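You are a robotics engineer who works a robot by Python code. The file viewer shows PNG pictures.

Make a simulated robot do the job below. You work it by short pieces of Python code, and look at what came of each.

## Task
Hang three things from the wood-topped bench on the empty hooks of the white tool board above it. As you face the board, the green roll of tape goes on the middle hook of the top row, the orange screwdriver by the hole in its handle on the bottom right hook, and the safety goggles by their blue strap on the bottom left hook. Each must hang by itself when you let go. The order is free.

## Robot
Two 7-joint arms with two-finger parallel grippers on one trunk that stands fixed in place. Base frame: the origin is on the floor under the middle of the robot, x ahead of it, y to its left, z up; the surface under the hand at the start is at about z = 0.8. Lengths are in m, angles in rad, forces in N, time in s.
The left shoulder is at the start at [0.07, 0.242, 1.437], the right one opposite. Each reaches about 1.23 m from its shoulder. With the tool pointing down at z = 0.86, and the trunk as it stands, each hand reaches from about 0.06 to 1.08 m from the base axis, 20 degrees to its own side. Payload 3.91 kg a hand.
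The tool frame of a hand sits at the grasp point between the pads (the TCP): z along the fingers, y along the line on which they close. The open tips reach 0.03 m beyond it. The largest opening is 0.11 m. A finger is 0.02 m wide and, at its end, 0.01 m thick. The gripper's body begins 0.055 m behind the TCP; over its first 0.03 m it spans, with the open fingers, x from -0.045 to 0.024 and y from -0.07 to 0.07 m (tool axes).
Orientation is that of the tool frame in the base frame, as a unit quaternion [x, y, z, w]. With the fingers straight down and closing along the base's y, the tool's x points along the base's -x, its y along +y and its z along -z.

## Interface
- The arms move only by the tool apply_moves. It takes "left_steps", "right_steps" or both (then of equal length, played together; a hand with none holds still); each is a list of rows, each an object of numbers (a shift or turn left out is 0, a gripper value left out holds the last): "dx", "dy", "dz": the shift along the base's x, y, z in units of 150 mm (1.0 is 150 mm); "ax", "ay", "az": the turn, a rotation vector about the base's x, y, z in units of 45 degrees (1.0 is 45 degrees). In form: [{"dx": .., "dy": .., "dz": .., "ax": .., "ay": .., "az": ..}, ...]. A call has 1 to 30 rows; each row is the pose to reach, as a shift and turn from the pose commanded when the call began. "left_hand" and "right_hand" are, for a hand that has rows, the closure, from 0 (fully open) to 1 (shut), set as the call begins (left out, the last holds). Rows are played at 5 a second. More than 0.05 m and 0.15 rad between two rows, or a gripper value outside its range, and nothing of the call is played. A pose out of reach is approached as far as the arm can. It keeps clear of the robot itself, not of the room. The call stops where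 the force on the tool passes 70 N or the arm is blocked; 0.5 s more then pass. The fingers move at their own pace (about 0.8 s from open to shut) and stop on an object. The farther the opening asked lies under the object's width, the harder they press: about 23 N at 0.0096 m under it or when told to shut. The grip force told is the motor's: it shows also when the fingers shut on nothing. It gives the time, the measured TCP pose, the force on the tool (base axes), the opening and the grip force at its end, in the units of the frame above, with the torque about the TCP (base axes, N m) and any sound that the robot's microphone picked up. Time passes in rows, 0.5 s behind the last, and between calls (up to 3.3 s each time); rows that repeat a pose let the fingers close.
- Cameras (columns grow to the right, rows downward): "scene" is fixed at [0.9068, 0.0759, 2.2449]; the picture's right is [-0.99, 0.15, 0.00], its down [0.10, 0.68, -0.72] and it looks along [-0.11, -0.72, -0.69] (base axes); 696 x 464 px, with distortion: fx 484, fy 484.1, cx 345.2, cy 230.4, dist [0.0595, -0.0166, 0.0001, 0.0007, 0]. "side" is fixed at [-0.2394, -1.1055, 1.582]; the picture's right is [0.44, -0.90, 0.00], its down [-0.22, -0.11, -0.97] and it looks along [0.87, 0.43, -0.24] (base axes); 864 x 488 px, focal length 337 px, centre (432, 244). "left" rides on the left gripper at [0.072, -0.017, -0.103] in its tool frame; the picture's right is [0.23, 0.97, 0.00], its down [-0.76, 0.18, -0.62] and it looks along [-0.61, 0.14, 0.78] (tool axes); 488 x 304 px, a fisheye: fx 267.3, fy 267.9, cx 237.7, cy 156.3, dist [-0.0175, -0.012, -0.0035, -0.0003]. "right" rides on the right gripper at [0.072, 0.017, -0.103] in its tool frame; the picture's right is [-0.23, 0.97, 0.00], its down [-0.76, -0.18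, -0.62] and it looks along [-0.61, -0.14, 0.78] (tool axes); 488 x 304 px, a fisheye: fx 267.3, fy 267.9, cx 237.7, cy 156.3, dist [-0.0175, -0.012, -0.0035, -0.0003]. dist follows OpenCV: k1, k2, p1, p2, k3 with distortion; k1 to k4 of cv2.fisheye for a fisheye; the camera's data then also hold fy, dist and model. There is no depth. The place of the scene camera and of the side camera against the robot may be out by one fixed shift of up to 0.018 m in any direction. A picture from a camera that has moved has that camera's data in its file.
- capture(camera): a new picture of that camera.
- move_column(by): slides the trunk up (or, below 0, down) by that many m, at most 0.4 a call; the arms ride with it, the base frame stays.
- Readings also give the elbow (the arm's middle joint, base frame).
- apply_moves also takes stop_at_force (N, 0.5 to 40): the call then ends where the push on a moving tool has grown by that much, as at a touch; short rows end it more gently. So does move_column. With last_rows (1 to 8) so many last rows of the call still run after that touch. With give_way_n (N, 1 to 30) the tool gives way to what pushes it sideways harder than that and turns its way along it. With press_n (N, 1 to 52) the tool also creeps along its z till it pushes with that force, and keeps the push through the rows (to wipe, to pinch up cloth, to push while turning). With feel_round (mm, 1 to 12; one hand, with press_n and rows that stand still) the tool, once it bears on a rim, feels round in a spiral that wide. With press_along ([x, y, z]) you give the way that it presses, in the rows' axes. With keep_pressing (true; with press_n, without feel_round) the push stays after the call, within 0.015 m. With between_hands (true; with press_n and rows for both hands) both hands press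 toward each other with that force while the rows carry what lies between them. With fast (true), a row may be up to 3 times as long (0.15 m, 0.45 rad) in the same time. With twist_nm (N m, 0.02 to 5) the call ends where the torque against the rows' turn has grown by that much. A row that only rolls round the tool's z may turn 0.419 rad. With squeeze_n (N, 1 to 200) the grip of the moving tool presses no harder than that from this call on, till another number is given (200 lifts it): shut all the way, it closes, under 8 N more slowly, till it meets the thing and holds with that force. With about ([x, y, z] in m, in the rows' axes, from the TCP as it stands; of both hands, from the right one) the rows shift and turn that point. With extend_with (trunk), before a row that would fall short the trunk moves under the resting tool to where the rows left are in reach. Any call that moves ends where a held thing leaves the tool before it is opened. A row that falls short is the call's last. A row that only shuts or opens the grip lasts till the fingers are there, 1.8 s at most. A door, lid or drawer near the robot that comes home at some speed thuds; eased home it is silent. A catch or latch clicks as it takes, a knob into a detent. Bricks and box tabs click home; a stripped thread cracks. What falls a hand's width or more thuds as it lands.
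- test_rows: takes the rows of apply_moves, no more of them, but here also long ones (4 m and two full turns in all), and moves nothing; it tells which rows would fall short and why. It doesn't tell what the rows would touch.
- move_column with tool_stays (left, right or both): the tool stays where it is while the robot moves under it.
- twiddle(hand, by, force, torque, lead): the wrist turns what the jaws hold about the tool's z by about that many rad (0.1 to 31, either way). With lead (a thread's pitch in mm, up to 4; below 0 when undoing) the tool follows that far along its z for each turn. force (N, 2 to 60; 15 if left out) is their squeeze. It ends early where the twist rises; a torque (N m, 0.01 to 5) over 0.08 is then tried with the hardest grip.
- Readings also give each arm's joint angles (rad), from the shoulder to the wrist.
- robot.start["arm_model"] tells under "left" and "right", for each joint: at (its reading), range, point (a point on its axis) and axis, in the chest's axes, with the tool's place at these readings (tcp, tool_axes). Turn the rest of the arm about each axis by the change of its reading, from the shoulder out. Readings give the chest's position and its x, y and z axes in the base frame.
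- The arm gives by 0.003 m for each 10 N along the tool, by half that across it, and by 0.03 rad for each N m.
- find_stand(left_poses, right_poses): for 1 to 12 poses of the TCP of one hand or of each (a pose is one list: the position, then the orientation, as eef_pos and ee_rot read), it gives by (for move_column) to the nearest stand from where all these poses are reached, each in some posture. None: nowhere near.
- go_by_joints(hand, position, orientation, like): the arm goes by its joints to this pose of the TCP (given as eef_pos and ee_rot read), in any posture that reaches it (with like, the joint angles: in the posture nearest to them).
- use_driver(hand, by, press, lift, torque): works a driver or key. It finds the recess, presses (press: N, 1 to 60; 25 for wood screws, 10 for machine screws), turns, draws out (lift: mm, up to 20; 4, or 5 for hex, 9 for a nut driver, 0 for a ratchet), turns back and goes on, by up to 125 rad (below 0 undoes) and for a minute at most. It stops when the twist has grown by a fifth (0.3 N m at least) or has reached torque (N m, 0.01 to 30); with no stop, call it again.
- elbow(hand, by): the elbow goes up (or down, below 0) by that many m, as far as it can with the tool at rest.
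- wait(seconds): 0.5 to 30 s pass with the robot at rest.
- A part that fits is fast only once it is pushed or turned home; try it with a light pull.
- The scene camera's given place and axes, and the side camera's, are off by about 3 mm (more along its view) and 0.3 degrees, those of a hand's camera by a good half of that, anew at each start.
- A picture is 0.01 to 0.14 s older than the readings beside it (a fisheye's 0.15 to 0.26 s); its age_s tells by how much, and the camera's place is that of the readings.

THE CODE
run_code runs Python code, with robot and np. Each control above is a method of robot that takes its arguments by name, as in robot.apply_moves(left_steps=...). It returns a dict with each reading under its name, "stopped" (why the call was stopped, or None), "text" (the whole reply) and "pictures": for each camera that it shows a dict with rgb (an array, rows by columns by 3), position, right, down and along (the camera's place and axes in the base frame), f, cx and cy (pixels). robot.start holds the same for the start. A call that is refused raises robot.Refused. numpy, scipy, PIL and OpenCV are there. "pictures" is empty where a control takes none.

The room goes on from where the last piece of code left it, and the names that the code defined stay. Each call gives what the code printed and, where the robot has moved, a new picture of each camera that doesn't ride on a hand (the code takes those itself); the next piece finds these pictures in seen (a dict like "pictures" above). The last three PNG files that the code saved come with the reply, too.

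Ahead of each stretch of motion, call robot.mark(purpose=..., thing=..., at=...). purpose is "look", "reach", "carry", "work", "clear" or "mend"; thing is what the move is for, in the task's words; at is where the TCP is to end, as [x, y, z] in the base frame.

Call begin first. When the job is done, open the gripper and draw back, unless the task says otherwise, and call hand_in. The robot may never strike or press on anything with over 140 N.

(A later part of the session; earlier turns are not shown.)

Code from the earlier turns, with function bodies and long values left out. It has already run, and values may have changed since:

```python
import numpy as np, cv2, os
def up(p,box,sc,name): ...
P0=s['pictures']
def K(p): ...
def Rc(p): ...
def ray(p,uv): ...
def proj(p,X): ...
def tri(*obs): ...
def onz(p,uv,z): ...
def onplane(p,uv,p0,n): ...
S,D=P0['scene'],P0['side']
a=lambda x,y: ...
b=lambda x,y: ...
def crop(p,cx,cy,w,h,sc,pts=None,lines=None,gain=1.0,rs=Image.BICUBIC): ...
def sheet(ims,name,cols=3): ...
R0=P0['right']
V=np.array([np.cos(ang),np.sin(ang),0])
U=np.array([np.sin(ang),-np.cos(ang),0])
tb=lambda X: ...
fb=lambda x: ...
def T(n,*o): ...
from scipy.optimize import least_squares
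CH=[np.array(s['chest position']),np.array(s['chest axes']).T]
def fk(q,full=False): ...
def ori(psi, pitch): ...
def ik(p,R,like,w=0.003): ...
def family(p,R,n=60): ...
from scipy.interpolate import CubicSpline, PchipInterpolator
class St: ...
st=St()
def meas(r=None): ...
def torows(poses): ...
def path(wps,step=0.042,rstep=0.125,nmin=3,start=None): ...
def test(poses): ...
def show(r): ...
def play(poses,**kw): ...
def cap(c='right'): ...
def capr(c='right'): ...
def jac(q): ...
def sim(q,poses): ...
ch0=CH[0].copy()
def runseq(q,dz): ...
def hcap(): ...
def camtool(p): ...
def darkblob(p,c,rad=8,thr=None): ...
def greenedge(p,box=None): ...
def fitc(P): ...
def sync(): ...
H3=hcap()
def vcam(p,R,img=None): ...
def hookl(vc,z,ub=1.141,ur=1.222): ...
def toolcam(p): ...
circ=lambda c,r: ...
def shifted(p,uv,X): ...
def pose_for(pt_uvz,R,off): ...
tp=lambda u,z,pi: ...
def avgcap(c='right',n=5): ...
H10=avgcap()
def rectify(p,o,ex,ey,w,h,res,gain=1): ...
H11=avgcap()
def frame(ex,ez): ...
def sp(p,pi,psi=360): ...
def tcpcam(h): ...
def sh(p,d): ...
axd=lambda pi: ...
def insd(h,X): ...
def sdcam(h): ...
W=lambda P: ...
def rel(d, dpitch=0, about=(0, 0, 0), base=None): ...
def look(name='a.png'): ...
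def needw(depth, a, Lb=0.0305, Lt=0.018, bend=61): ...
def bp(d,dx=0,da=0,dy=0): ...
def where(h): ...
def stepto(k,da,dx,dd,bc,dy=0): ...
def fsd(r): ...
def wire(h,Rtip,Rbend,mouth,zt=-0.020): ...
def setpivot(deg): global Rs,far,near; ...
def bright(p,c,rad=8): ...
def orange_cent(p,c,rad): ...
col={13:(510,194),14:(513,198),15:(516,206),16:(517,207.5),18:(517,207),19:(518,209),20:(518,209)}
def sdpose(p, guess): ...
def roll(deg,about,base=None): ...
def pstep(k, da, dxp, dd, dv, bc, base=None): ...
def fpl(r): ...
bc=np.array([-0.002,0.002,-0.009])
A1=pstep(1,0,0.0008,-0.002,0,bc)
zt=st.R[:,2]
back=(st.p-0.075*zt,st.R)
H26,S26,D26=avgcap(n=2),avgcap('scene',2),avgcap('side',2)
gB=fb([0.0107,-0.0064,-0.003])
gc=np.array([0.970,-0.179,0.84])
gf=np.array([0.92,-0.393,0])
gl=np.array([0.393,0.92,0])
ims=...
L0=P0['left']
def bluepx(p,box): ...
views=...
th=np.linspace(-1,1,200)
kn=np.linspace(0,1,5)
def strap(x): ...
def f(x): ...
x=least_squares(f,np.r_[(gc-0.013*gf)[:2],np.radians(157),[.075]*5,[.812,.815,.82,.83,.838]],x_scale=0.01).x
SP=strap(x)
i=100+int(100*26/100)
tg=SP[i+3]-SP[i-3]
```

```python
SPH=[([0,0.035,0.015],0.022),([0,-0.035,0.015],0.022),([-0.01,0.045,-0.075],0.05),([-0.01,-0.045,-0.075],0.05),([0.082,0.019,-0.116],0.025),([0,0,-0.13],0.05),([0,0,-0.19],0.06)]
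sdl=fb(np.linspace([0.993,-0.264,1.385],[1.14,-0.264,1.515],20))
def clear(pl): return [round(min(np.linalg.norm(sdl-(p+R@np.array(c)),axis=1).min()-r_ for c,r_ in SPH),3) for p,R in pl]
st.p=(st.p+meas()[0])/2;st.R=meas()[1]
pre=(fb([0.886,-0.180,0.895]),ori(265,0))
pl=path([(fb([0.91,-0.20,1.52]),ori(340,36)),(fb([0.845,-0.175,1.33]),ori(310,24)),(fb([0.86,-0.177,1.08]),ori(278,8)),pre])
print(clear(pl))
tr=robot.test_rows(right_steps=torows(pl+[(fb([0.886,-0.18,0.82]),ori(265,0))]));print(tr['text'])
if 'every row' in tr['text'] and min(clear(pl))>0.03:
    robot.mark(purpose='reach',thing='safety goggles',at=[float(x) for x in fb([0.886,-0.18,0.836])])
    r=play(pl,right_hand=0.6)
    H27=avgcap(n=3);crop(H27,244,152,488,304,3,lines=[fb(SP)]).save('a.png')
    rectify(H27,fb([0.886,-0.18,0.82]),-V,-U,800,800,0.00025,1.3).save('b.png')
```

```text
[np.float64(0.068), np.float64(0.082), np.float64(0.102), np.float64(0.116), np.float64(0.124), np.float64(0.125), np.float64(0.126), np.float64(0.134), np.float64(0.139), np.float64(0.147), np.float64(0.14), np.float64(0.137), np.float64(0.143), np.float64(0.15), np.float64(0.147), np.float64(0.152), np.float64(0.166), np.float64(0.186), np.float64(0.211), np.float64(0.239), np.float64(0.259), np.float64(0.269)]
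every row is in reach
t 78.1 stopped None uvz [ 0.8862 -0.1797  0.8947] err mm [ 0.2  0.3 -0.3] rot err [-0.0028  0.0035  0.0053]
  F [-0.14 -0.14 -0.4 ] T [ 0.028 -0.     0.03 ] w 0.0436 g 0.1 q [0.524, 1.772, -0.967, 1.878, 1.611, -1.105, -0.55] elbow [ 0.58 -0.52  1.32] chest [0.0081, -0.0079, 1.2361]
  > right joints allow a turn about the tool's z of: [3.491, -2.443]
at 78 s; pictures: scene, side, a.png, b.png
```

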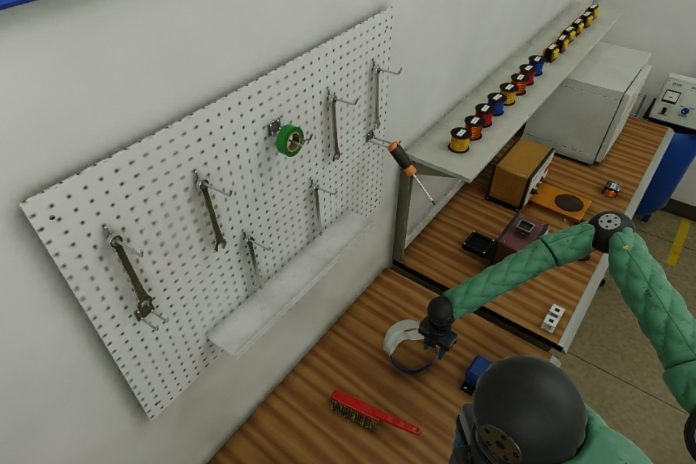

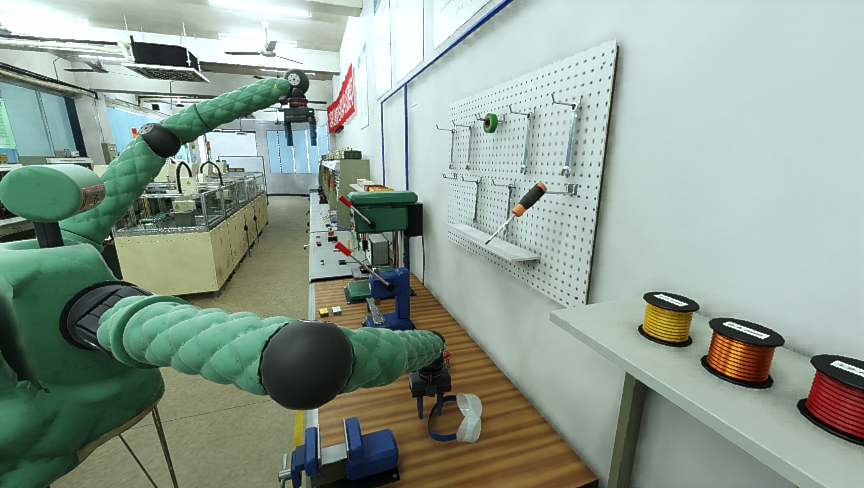

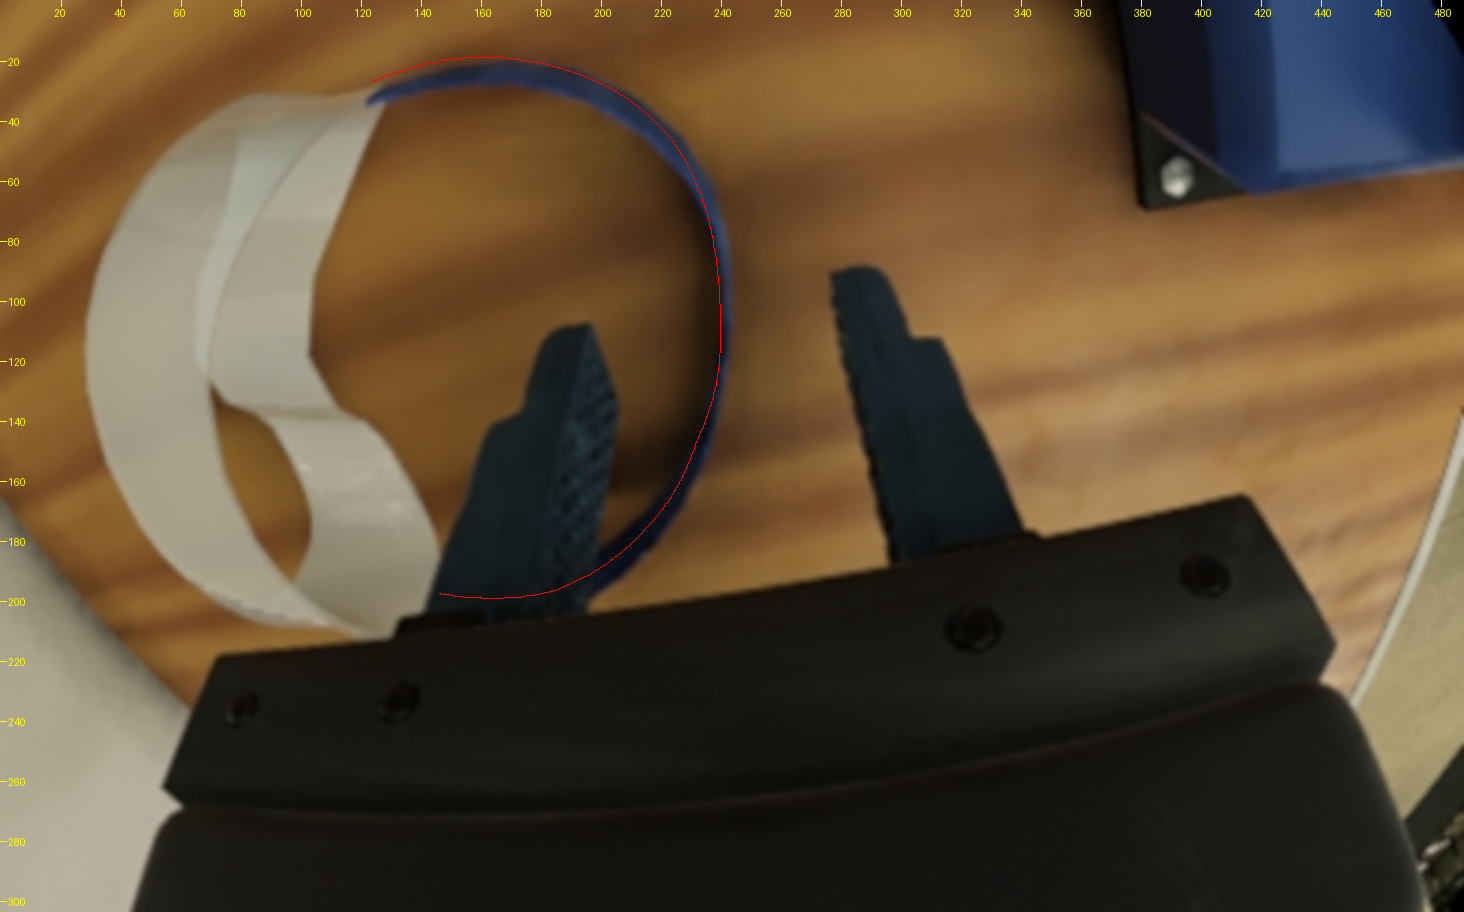

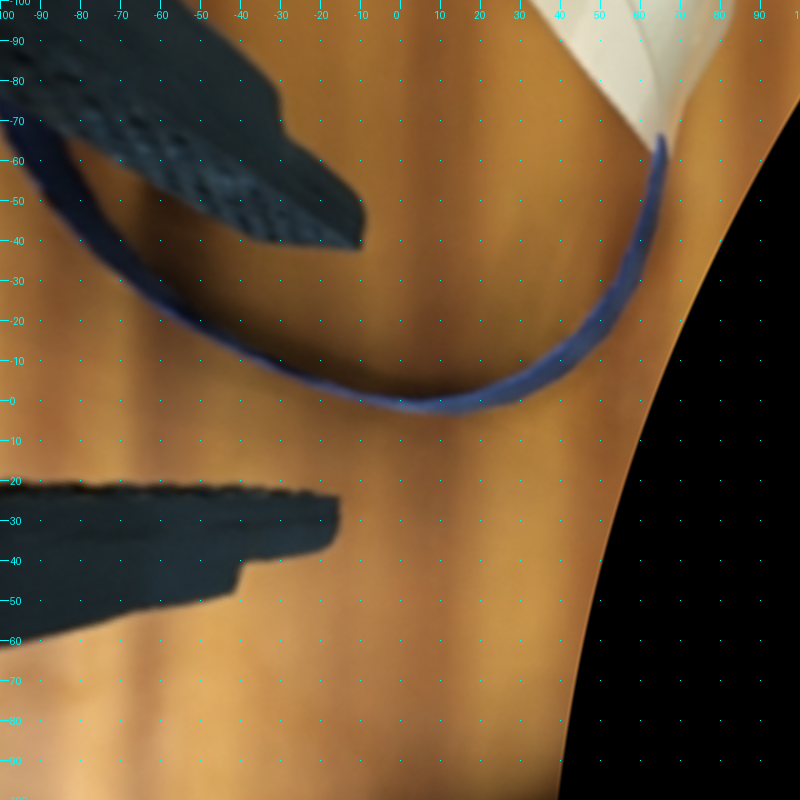

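```python
st.p=(st.p+meas()[0])/2
G=(fb([0.8868,-0.183,0.8365]),ori(267,0))
r=play(path([G],step=0.015))
r=play([G],right_hand=1.0)
H28=avgcap(n=2)
robot.mark(purpose='carry',thing='safety goggles',at=[float(x) for x in fb([1.16,0.5,1.5])])
r=play(path([(fb([0.885,-0.175,0.92]),ori(266,3)),(fb([0.88,-0.12,1.10]),ori(245,20))],step=0.035))
H29,S29,D29=avgcap(n=2),avgcap('scene',2),avgcap('side',2)
sheet([crop(H28,244,152,488,304,1),crop(H29,244,152,488,304,1),crop(S29,*proj(S29,st.p),120,120,4),crop(D29,*proj(D29,st.p),120,120,4)],'a.png',2)
```

```text
t 79.8 stopped None uvz [ 0.8874 -0.1842  0.8355] err mm [ 0.6 -1.2 -1. ] rot err [-0.0048  0.0087  0.0064]
  F [-0.21  0.64  0.3 ] T [-0.007 -0.007 -0.01 ] w 0.0436 g 0.1 q [0.482, 1.717, -1.007, 1.836, 1.562, -1.035, -0.578] elbow [ 0.6  -0.51  1.29] chest [0.0082, -0.0078, 1.2361]
  > right joints allow a turn about the tool's z of: [3.491, -2.269]
t 80.6 stopped None uvz [ 0.8872 -0.1837  0.8356] err mm [ 0.4 -0.7 -0.9] rot err [-0.0012  0.0071  0.0045]
  F [ 0.35 -0.5   0.3 ] T [-0.014 -0.042  0.   ] w 0.005 g 23.2 q [0.482, 1.716, -1.005, 1.834, 1.562, -1.038, -0.578] elbow [ 0.6  -0.51  1.29] chest [0.0081, -0.0077, 1.2361]
  > right_mean force: [0.21, 0.24, 0.09]
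  > right joints allow a turn about the tool's z of: [3.491, -2.269]
t 83.5 stopped None uvz [ 0.8798 -0.1216  1.101 ] err mm [-0.2 -1.6  1. ] rot err [-0.0034  0.0066  0.0044]
  F [-0.07 -0.07 -1.  ] T [0.036 0.063 0.   ] w 0.0048 g 22.9 q [0.642, 1.885, -0.731, 2.091, 1.429, -1.239, 0.028] elbow [ 0.54 -0.54  1.37] chest [0.0077, -0.0073, 1.236]
  > right joints allow a turn about the tool's z of: [2.967, -2.967]
at 84 s; pictures: scene, side, a.png
```

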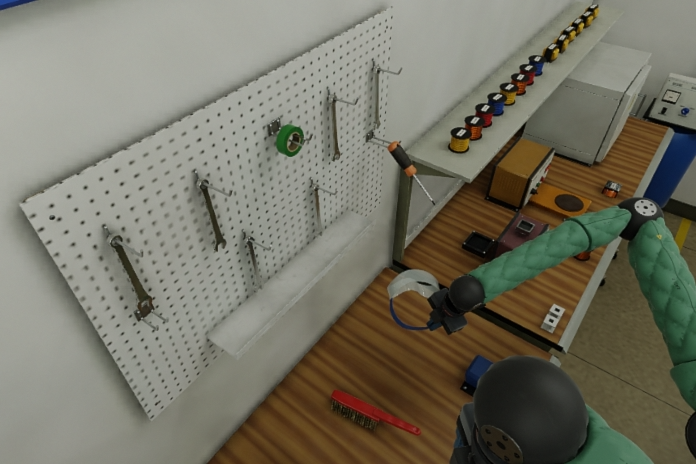

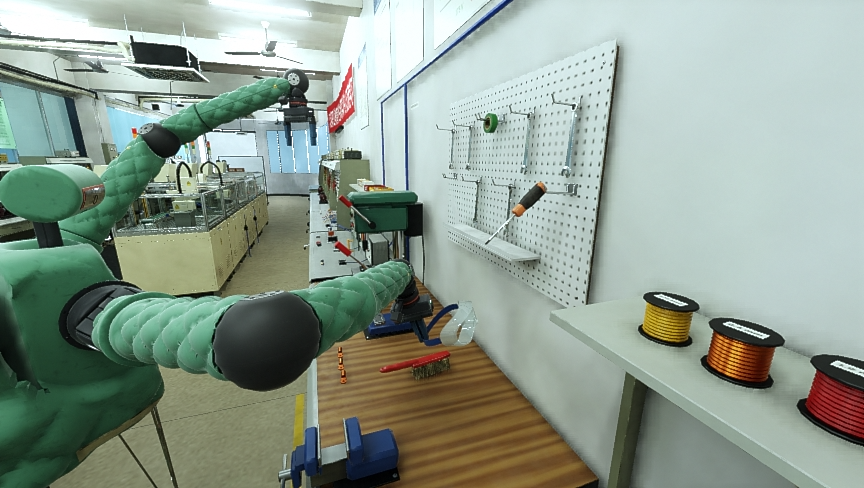

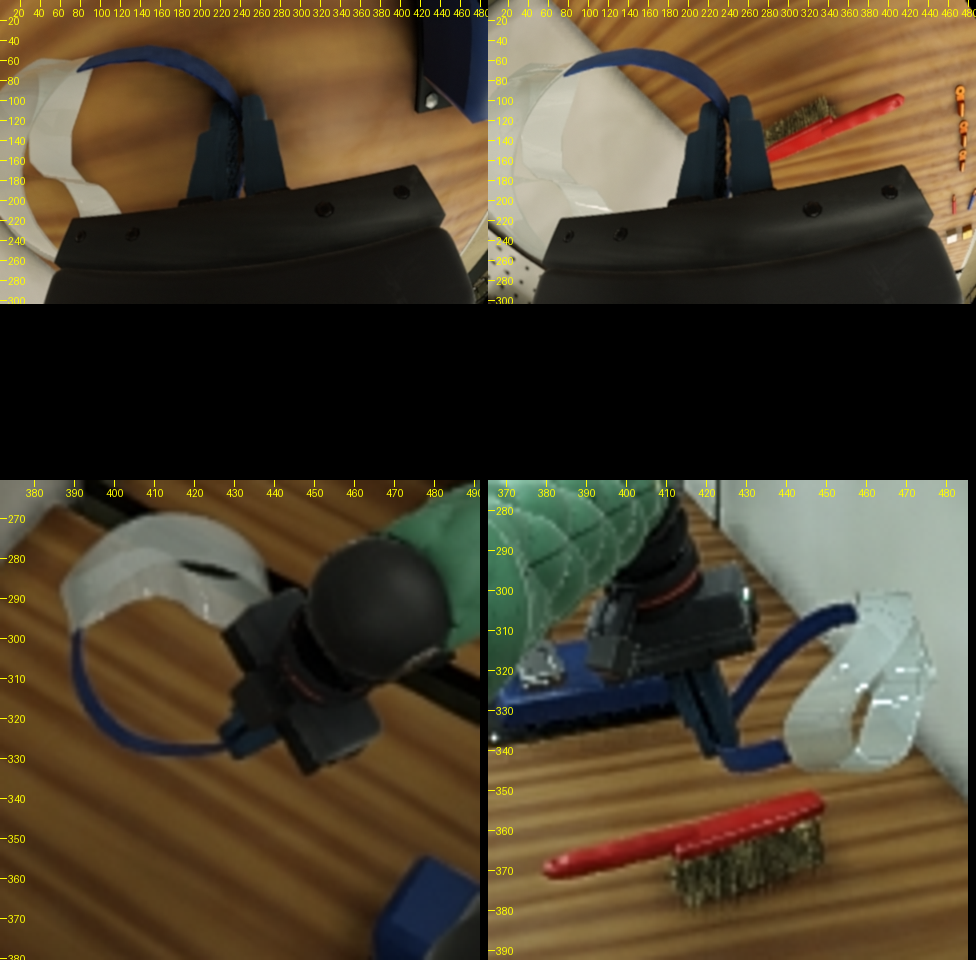

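```python
tg_,Rg_=H28['tcp']
totool=lambda P:(fb(P)-tg_)@Rg_
apex=totool([0.8985,-0.144,0.8125]);print(apex)
FR=totool(np.array([gc+gf*a_+gl*b_+[0,0,c_] for a_,b_ in ((0,.077),(0,-.077),(.045,.075),(.045,-.075),(.07,.04),(.07,-.04),(.082,0)) for c_ in (-.035,.035)]))
GP=np.r_[FR,totool(SP[::20])]
gp=lambda u,z,pi,v=0.4605:pose_for([u,v,z],ori(110,pi),apex)
pl=path([(fb([0.88,0.07,1.33]),ori(195,48)),(fb([0.97,0.36,1.52]),ori(132,78)),gp(1.135,1.545,87)],rstep=0.135)
for p,R in pl:
    Wd=tb(p+GP@R.T);print(tb(p),'maxu %.3f minz %.3f sd %.3f'%(Wd[:,0].max(),Wd[:,2].min(),np.linalg.norm(fb(Wd)[:,None]-sdl[None],axis=2).min()))
test(pl+[gp(1.19,1.54,88),gp(1.19,1.5,88)])
CH[0]=ch0+[0,0,-0.2];q=sim(st.r['right_joint angles'],pl+[gp(1.19,1.54,88)]);print(q,tb(fk(q[0],True)[2][3]));CH[0]=ch0
p,R=gp(1.188,1.508,88);print(tb(p+GP@R.T).max(0),tb(p+GP@R.T).min(0))
```

```text
[-0.0402 -0.0096  0.023 ]
[ 0.88   -0.1127  1.1113] maxu 1.043 minz 1.090 sd 0.198
[ 0.88   -0.0978  1.1338] maxu 1.040 minz 1.110 sd 0.179
[ 0.88   -0.0746  1.1669] maxu 1.035 minz 1.139 sd 0.156
[ 0.88   -0.0507  1.1989] maxu 1.027 minz 1.167 sd 0.143
[ 0.88   -0.026   1.2298] maxu 1.018 minz 1.193 sd 0.142
[ 0.88   -0.0006  1.2593] maxu 1.006 minz 1.218 sd 0.150
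[0.88   0.0256 1.2874] maxu 0.993 minz 1.241 sd 0.168
[0.88   0.0524 1.3139] maxu 0.981 minz 1.262 sd 0.180
[0.8802 0.08   1.3389] maxu 0.971 minz 1.278 sd 0.199
[0.8826 0.1091 1.3642] maxu 0.965 minz 1.291 sd 0.223
[0.8877 0.1396 1.3898] maxu 0.962 minz 1.305 sd 0.251
[0.8949 0.1707 1.4146] maxu 0.961 minz 1.319 sd 0.281
[0.904  0.2022 1.4383] maxu 0.963 minz 1.334 sd 0.313
[0.9148 0.2343 1.4604] maxu 0.965 minz 1.348 sd 0.345
[0.9272 0.2668 1.4806] maxu 0.970 minz 1.362 sd 0.377
[0.9408 0.299  1.4977] maxu 0.977 minz 1.373 sd 0.410
[0.9553 0.3304 1.5112] maxu 0.985 minz 1.378 sd 0.445
[0.9705 0.3609 1.5202] maxu 0.996 minz 1.381 sd 0.480
[0.9925 0.3939 1.5275] maxu 1.017 minz 1.385 sd 0.518
[1.0195 0.4234 1.5334] maxu 1.043 minz 1.385 sd 0.553
[1.0491 0.4507 1.5377] maxu 1.073 minz 1.385 sd 0.588
[1.0801 0.4765 1.5405] maxu 1.105 minz 1.385 sd 0.621
[1.1012 0.4932 1.5413] maxu 1.127 minz 1.384 sd 0.639
[1.1118 0.5016 1.5415] maxu 1.138 minz 1.383 sd 0.648
26 rows: every row is in reach
(array([ 1.7049,  0.2367, -0.7209,  0.4666, -0.3757, -0.9809,  2.1768]), np.float64(0.030000000000000027), np.int64(6), np.float64(0.007026839187676524)) [0.6632 0.1708 1.3361]
[1.1926 0.5451 1.5091] [1.119  0.3841 1.3463]
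at 84 s; pictures: scene, side
```

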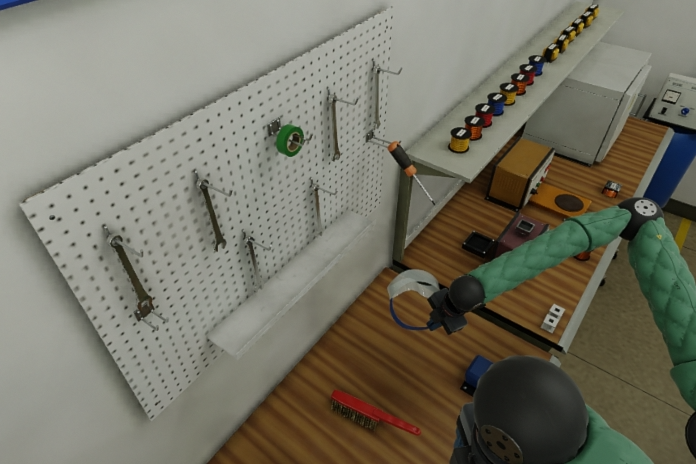

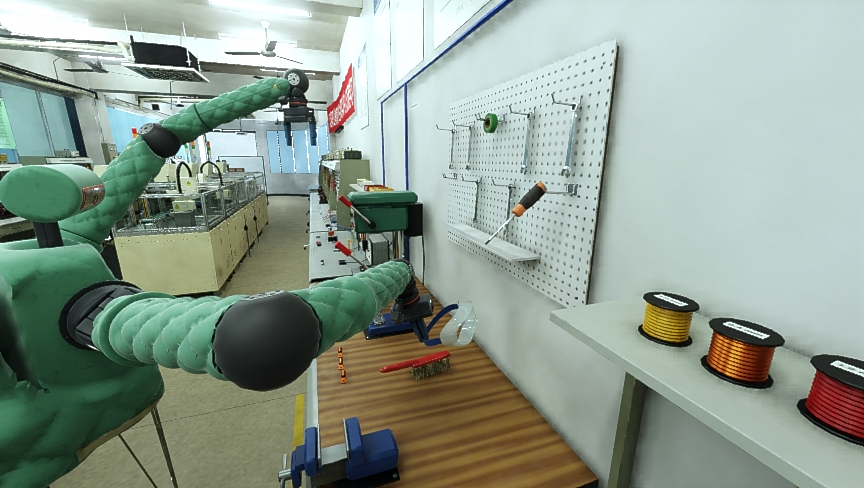

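```python
pl=path([(fb([0.97,0.07,1.31]),ori(195,52)),(fb([1.04,0.36,1.5]),ori(132,85)),gp(1.135,1.54,96)],rstep=0.135)
mu=[tb(p+GP@R.T)[:,0].max() for p,R in pl];print(np.round(mu,3),min(np.linalg.norm((p+GP@R.T)[:,None]-sdl[None],axis=2).min() for p,R in pl))
CH[0]=ch0+[0,0,-0.2];q=sim(st.r['right_joint angles'],pl+[gp(1.19,1.535,96)]);print(q);CH[0]=ch0
tr=robot.test_rows(right_steps=torows(pl+[gp(1.195,1.535,96),gp(1.195,1.5,96)]));print(len(pl),tr['text'])
if 'every row' in tr['text'] and max(mu[:-5])<1.115:
    pl=path([(fb([0.97,0.07,1.31]),ori(195,52)),(fb([1.04,0.36,1.5]),ori(132,85)),gp(1.135,1.54,96)],rstep=0.135)
    r=play(pl)
    H30,S30,D30=avgcap(n=2),avgcap('scene',2),avgcap('side',2)
    BLl=hookl(0.4605,1.503,1.175,1.223)
    crop(H30,244,152,488,304,3,lines=BLl).save('a.png')
    sheet([crop(S30,180,330,140,140,5),crop(D30,440,190,70,70,10)],'b.png',2)
```

```text
[1.047 1.054 1.061 1.065 1.067 1.067 1.064 1.061 1.059 1.06  1.06  1.058 1.057 1.056 1.056 1.058 1.061 1.067 1.083 1.104 1.131 1.149 1.158] 0.13639361841037123
(array([ 1.621 ,  0.2445, -0.6054,  0.5555, -0.6118, -0.9173,  2.2398]), np.float64(0.1894939225493233), np.int64(6), np.float64(1.822101468172628e-09))
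23 every row is in reach
t 88.6 stopped None uvz [1.1137 0.5017 1.5341] err mm [1.1 0.1 1.2] rot err [-0.0047 -0.0045  0.0012]
  F [ 0.28 -0.14 -0.7 ] T [0.   0.   0.02] w 0.0048 g 22.9 q [1.527, 0.314, -0.614, 0.904, -0.527, -1.117, 2.119] elbow [0.69 0.14 1.24] chest [0.0154, -0.003, 1.2347]
  > right joints allow a turn about the tool's z of: [1.047, -5.76]
at 89 s; pictures: scene, side, a.png, b.png
```

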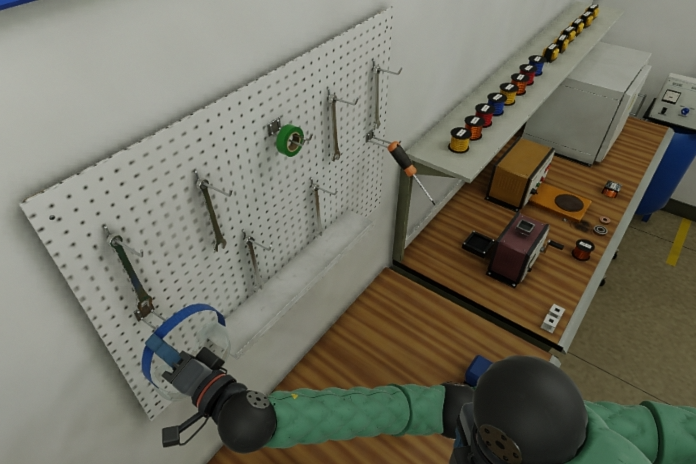

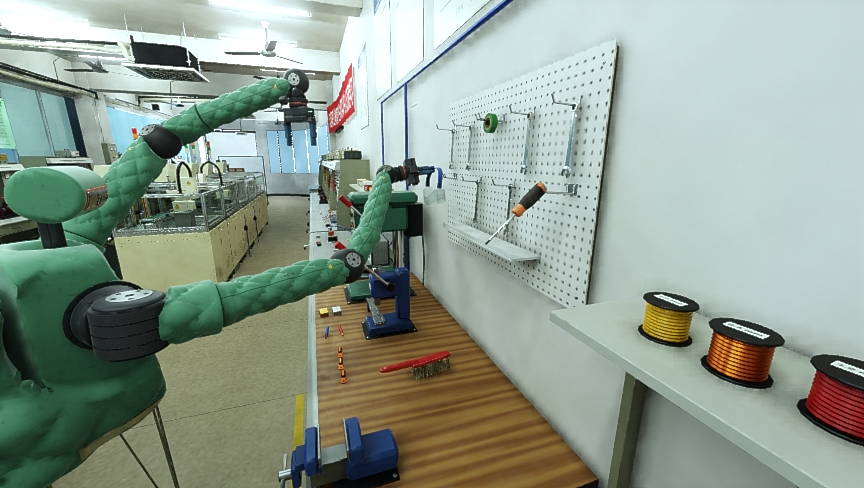

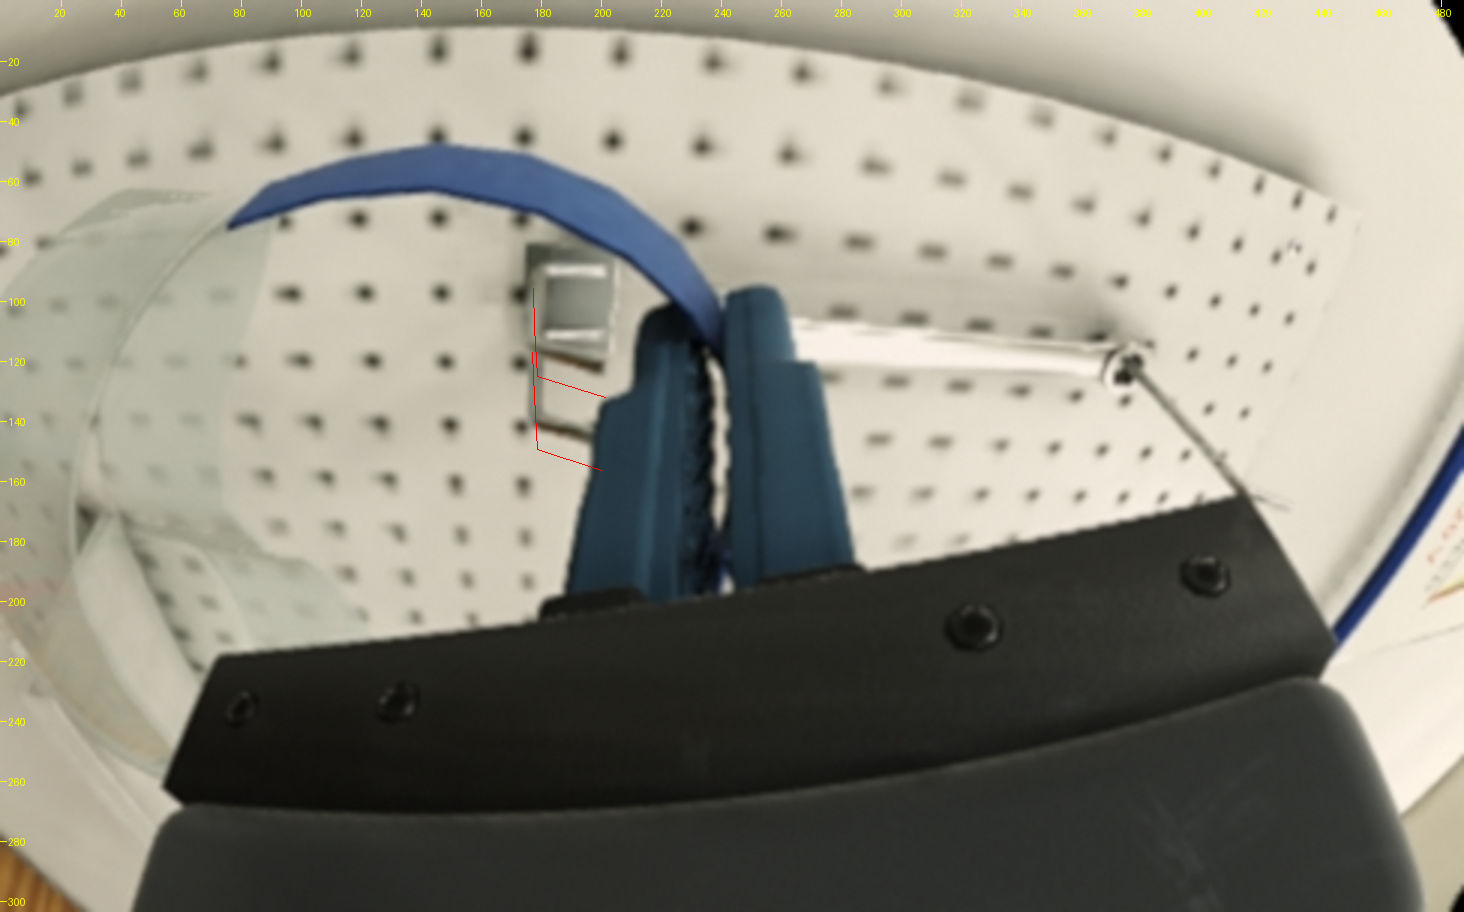

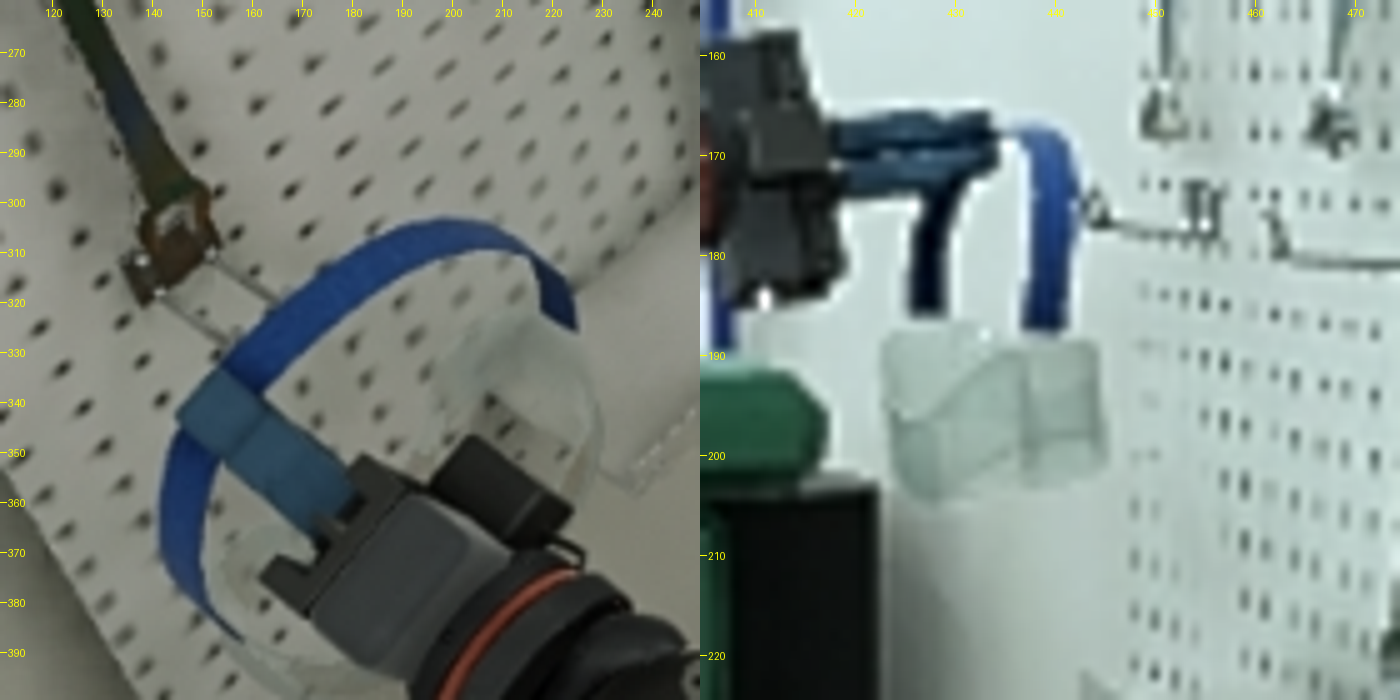

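```python
gm=fb([0.0092,-0.0065,-0.0076]);Sm,Dm=sh(S,gm),sh(D,gm)
for n,a_,d_,h_ in [('Ltip',(157,325),(442,173.2),(200,123)),('Lbend',(156,329.5),(443.3,176.7),(178,116.5)),('Rbend',(166,321),(445.3,177),(178,140.5)),('Lroot',(141.3,318.3),(453,178),(178,89.5)),('Rroot',(151.6,310.5),(455,178),(178,111.5))]:
    T(n,(Sm,a_),(Dm,d_),(H30,h_))
T('wrench end',(Sm,(146,308)),(Dm,(450.5,168.3)))
t,R=tcpcam(H30)
L=[t+np.array([[-.01,.0125,0],[-.01,.0125,.03],[.01,.0125,.03],[.01,.0125,0]])@R.T,t+totool(SP)@R.T]
sheet([crop(sh(S30,gm),180,340,120,120,6,lines=L,pts=t+np.r_[FR,[apex]]@R.T),crop(sh(D30,gm),438,185,60,60,12,lines=L,pts=t+np.r_[FR,[apex]]@R.T)],'b.png',2)
```

```text
Ltip base [ 1.1648 -0.4854  1.5183] uvz [1.1694 0.4743 1.5183] [0.0039 0.0034 0.0025]
Lbend base [ 1.1706 -0.4888  1.5024] uvz [1.1759 0.4759 1.5024] [0.0031 0.0028 0.0018]
Rbend base [ 1.1557 -0.5053  1.5021] uvz [1.1769 0.4538 1.5021] [0.0031 0.0029 0.0021]
Lroot base [ 1.2029 -0.5222  1.4972] uvz [1.2224 0.4749 1.4972] [0.0033 0.0035 0.0028]
Rroot base [ 1.1873 -0.538   1.4976] uvz [1.2224 0.4528 1.4976] [0.003  0.0028 0.0029]
wrench end base [ 1.1817 -0.5159  1.5375] uvz [1.2028 0.4645 1.5375] [0.0002 0.0002]
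at 89 s; pictures: b.png
```

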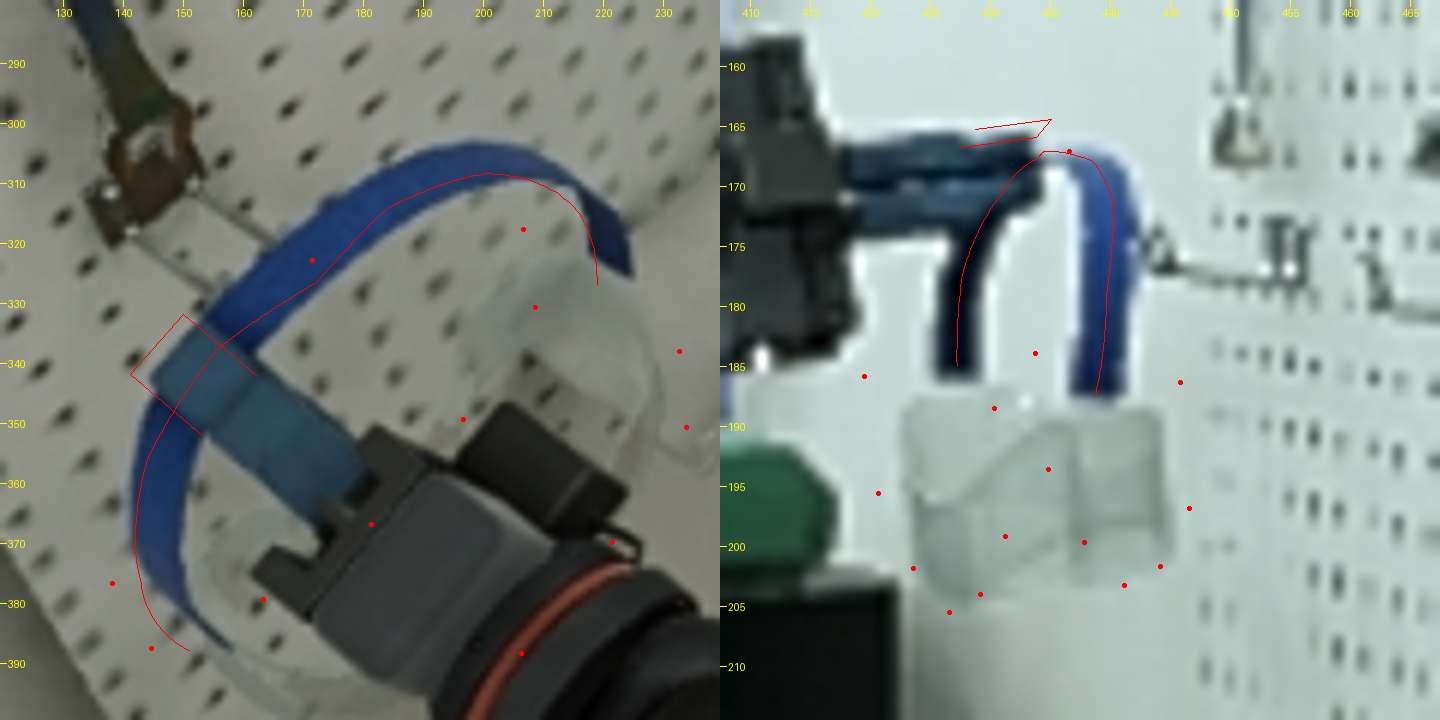

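```python
st.p=(st.p+meas()[0])/2
g2=lambda u,z:gp(u,z,96,0.466)
r=play(path([g2(1.165,1.534),g2(1.184,1.530),g2(1.190,1.518),g2(1.191,1.506)],step=0.005),stop_at_force=2.5)
H31,S31,D31=avgcap(n=2),avgcap('scene',2),avgcap('side',2)
t,R=meas();print(tb(t+R@apex))
sheet([crop(S31,165,330,100,100,7),crop(D31,450,190,58,58,12),crop(H31,230,140,232,170,3)],'b.png',2)
```

```text
t 92.5 stopped None uvz [1.1681 0.508  1.4979] err mm [-0.5  0.9 -1. ] rot err [-0.0059 -0.0036  0.0023]
  F [ 0.14 -0.14 -0.5 ] T [ 0.064 -0.007 -0.01 ] w 0.0048 g 23.2 q [1.559, 0.284, -0.62, 0.696, -0.585, -0.977, 2.22] elbow [0.69 0.15 1.26] chest [0.0154, -0.0031, 1.2348]
  > right joints allow a turn about the tool's z of: [0.873, -5.76]
[1.1905 0.467  1.5054]
at 93 s; pictures: scene, side, b.png
```

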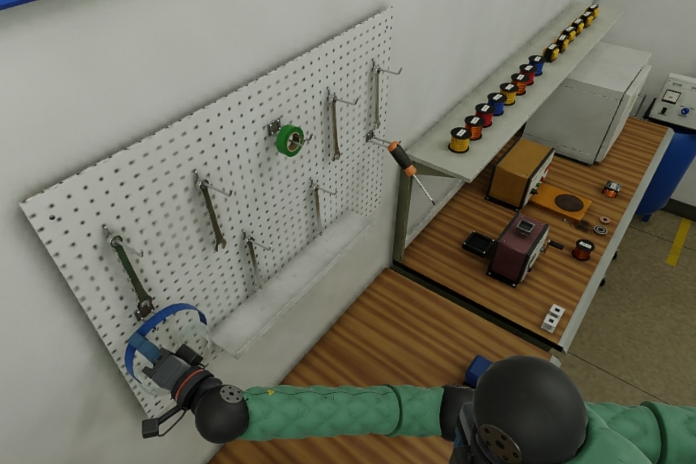

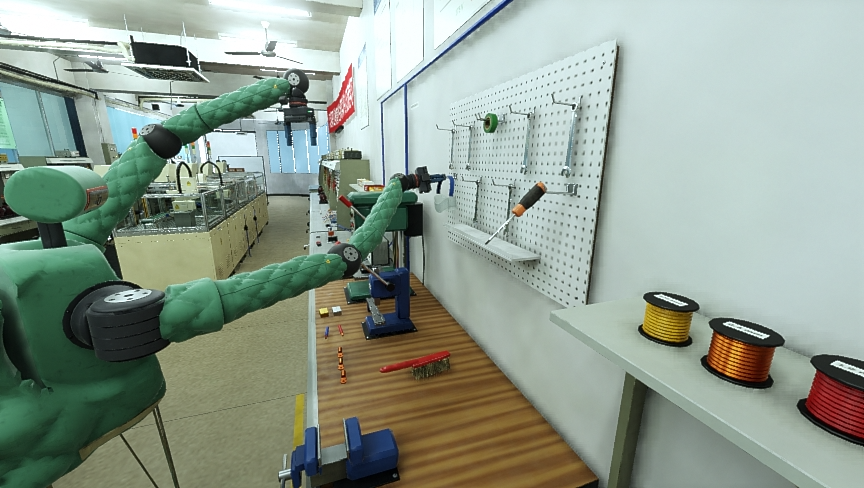

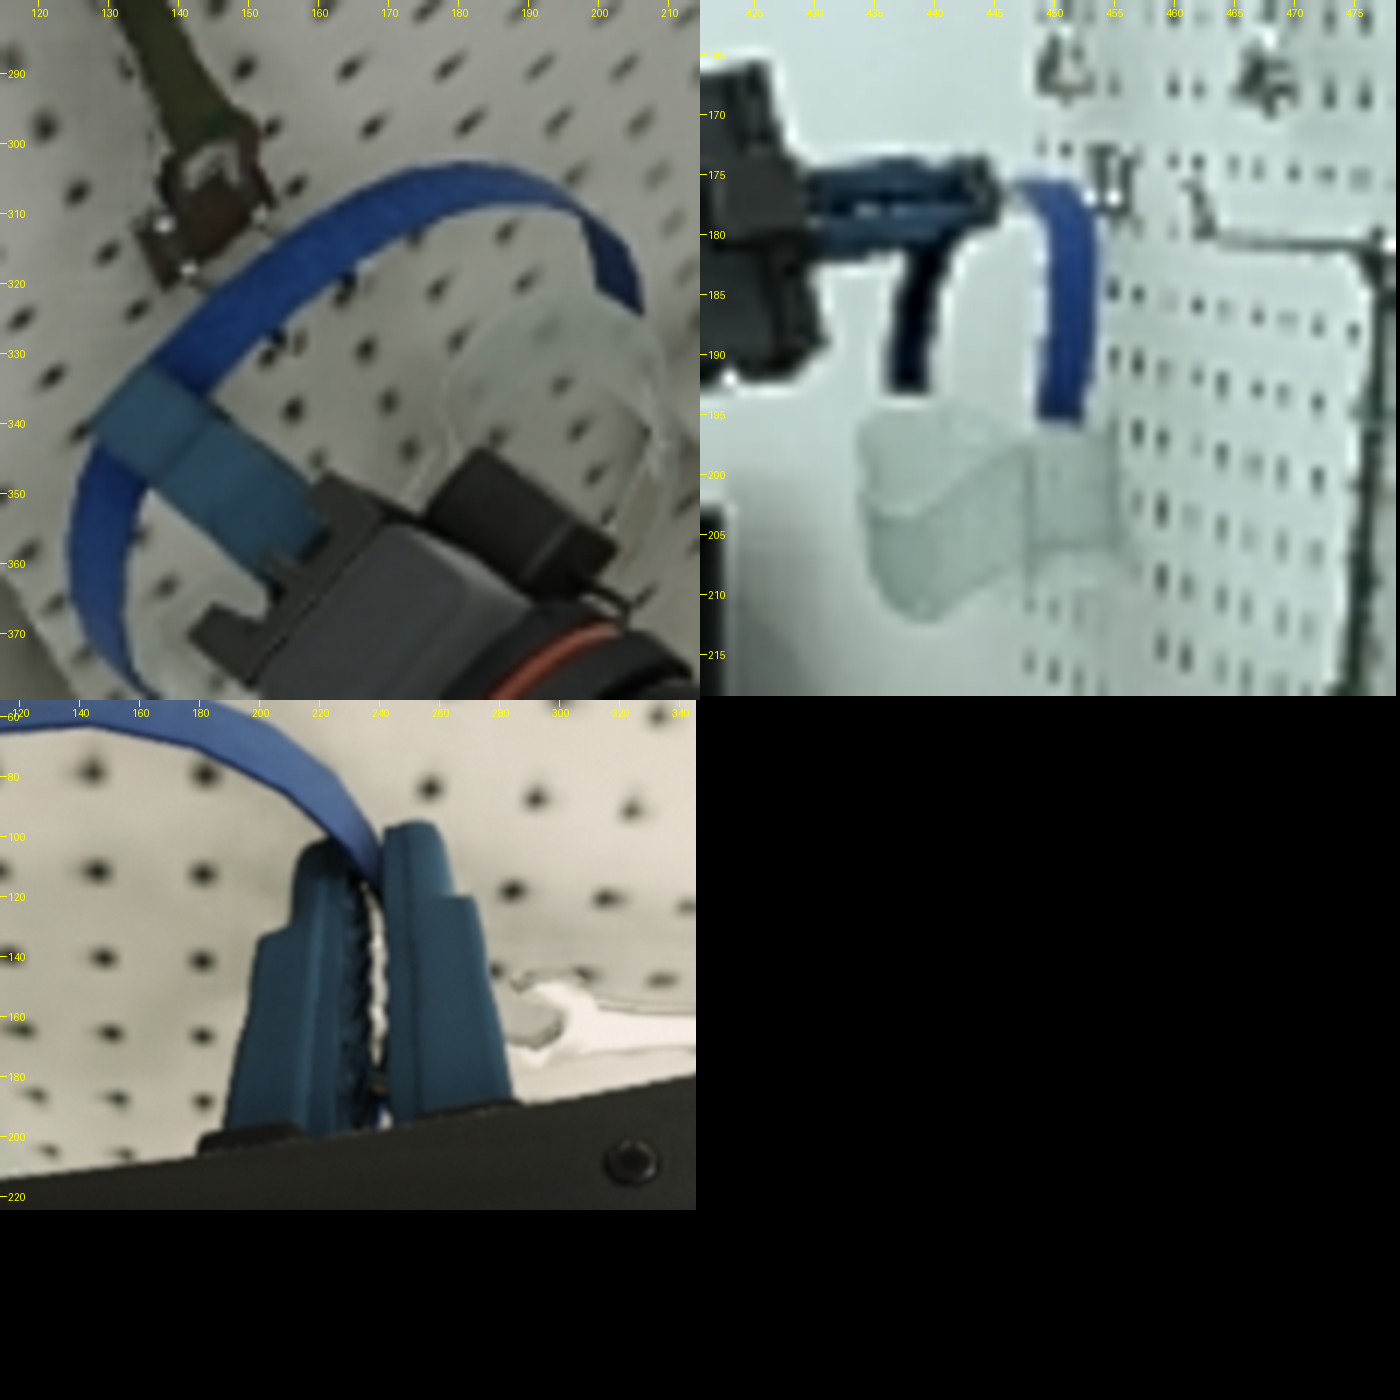

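```python
r=play([(st.p+[0,0,-d],st.R) for d in (0.001,0.002,0.003,0.004,0.0045)],stop_at_force=2.0)
back=(st.p+fb([-0.13,-0.01,0]),ori(115,90))
robot.mark(purpose='clear',thing='safety goggles',at=[float(x) for x in back[0]])
here=(st.p,st.R)
r=play([here]*4+path([(st.p+fb([-0.045,0.002,-0.003]),st.R),back],step=0.025),right_hand=0.68)
H32,S32,D32=avgcap(n=2),avgcap('scene',2),avgcap('side',2)
sheet([crop(S32,165,345,116,116,6),crop(D32,450,190,58,58,12)],'b.png',2);crop(H32,244,152,488,304,3).save('a.png')
print(sdpose(D32,col[20]))
```

```text
t 93.6 stopped stopped in row 3 (right hand): the force on the tool changed by as much as was asked; the commanded pose now lies on the row's line, as far along as the tool got uvz [1.1679 0.5076 1.4977] err mm [0. 0. 0.] rot err [0. 0. 0.]
  F [-0.64 -0.21 -0.9 ] T [ 0.021 -0.007 -0.02 ] w 0.0048 g 23.1 q [1.557, 0.286, -0.618, 0.702, -0.585, -0.979, 2.218] elbow [0.68 0.15 1.25] chest [0.0155, -0.003, 1.2348]
  > right joints allow a turn about the tool's z of: [0.873, -5.76]
  > stopped in row 3 (right hand): the force on the tool changed by as much as was asked; the commanded pose now lies on the row's line, as far along as the tool got
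t 96.8 stopped None uvz [1.0378 0.4972 1.4984] err mm [-0.1 -0.4  0.7] rot err [ 0.0025  0.     -0.0014]
  F [0.57 0.56 0.1 ] T [ 0.014 -0.     0.   ] w 0.0344 g 0.0 q [1.415, 0.325, -0.574, 1.173, -0.464, -1.354, 1.944] elbow [0.7  0.13 1.19] chest [0.0142, -0.0026, 1.2341]
  > right joints allow a turn about the tool's z of: [1.396, -5.76]
(array([518.9949, 209.6908]), np.float64(41.38661937375756), np.float64(-3.8456996181853356), np.float64(10.625187867690213))
at 97 s; pictures: scene, side, b.png, a.png
```

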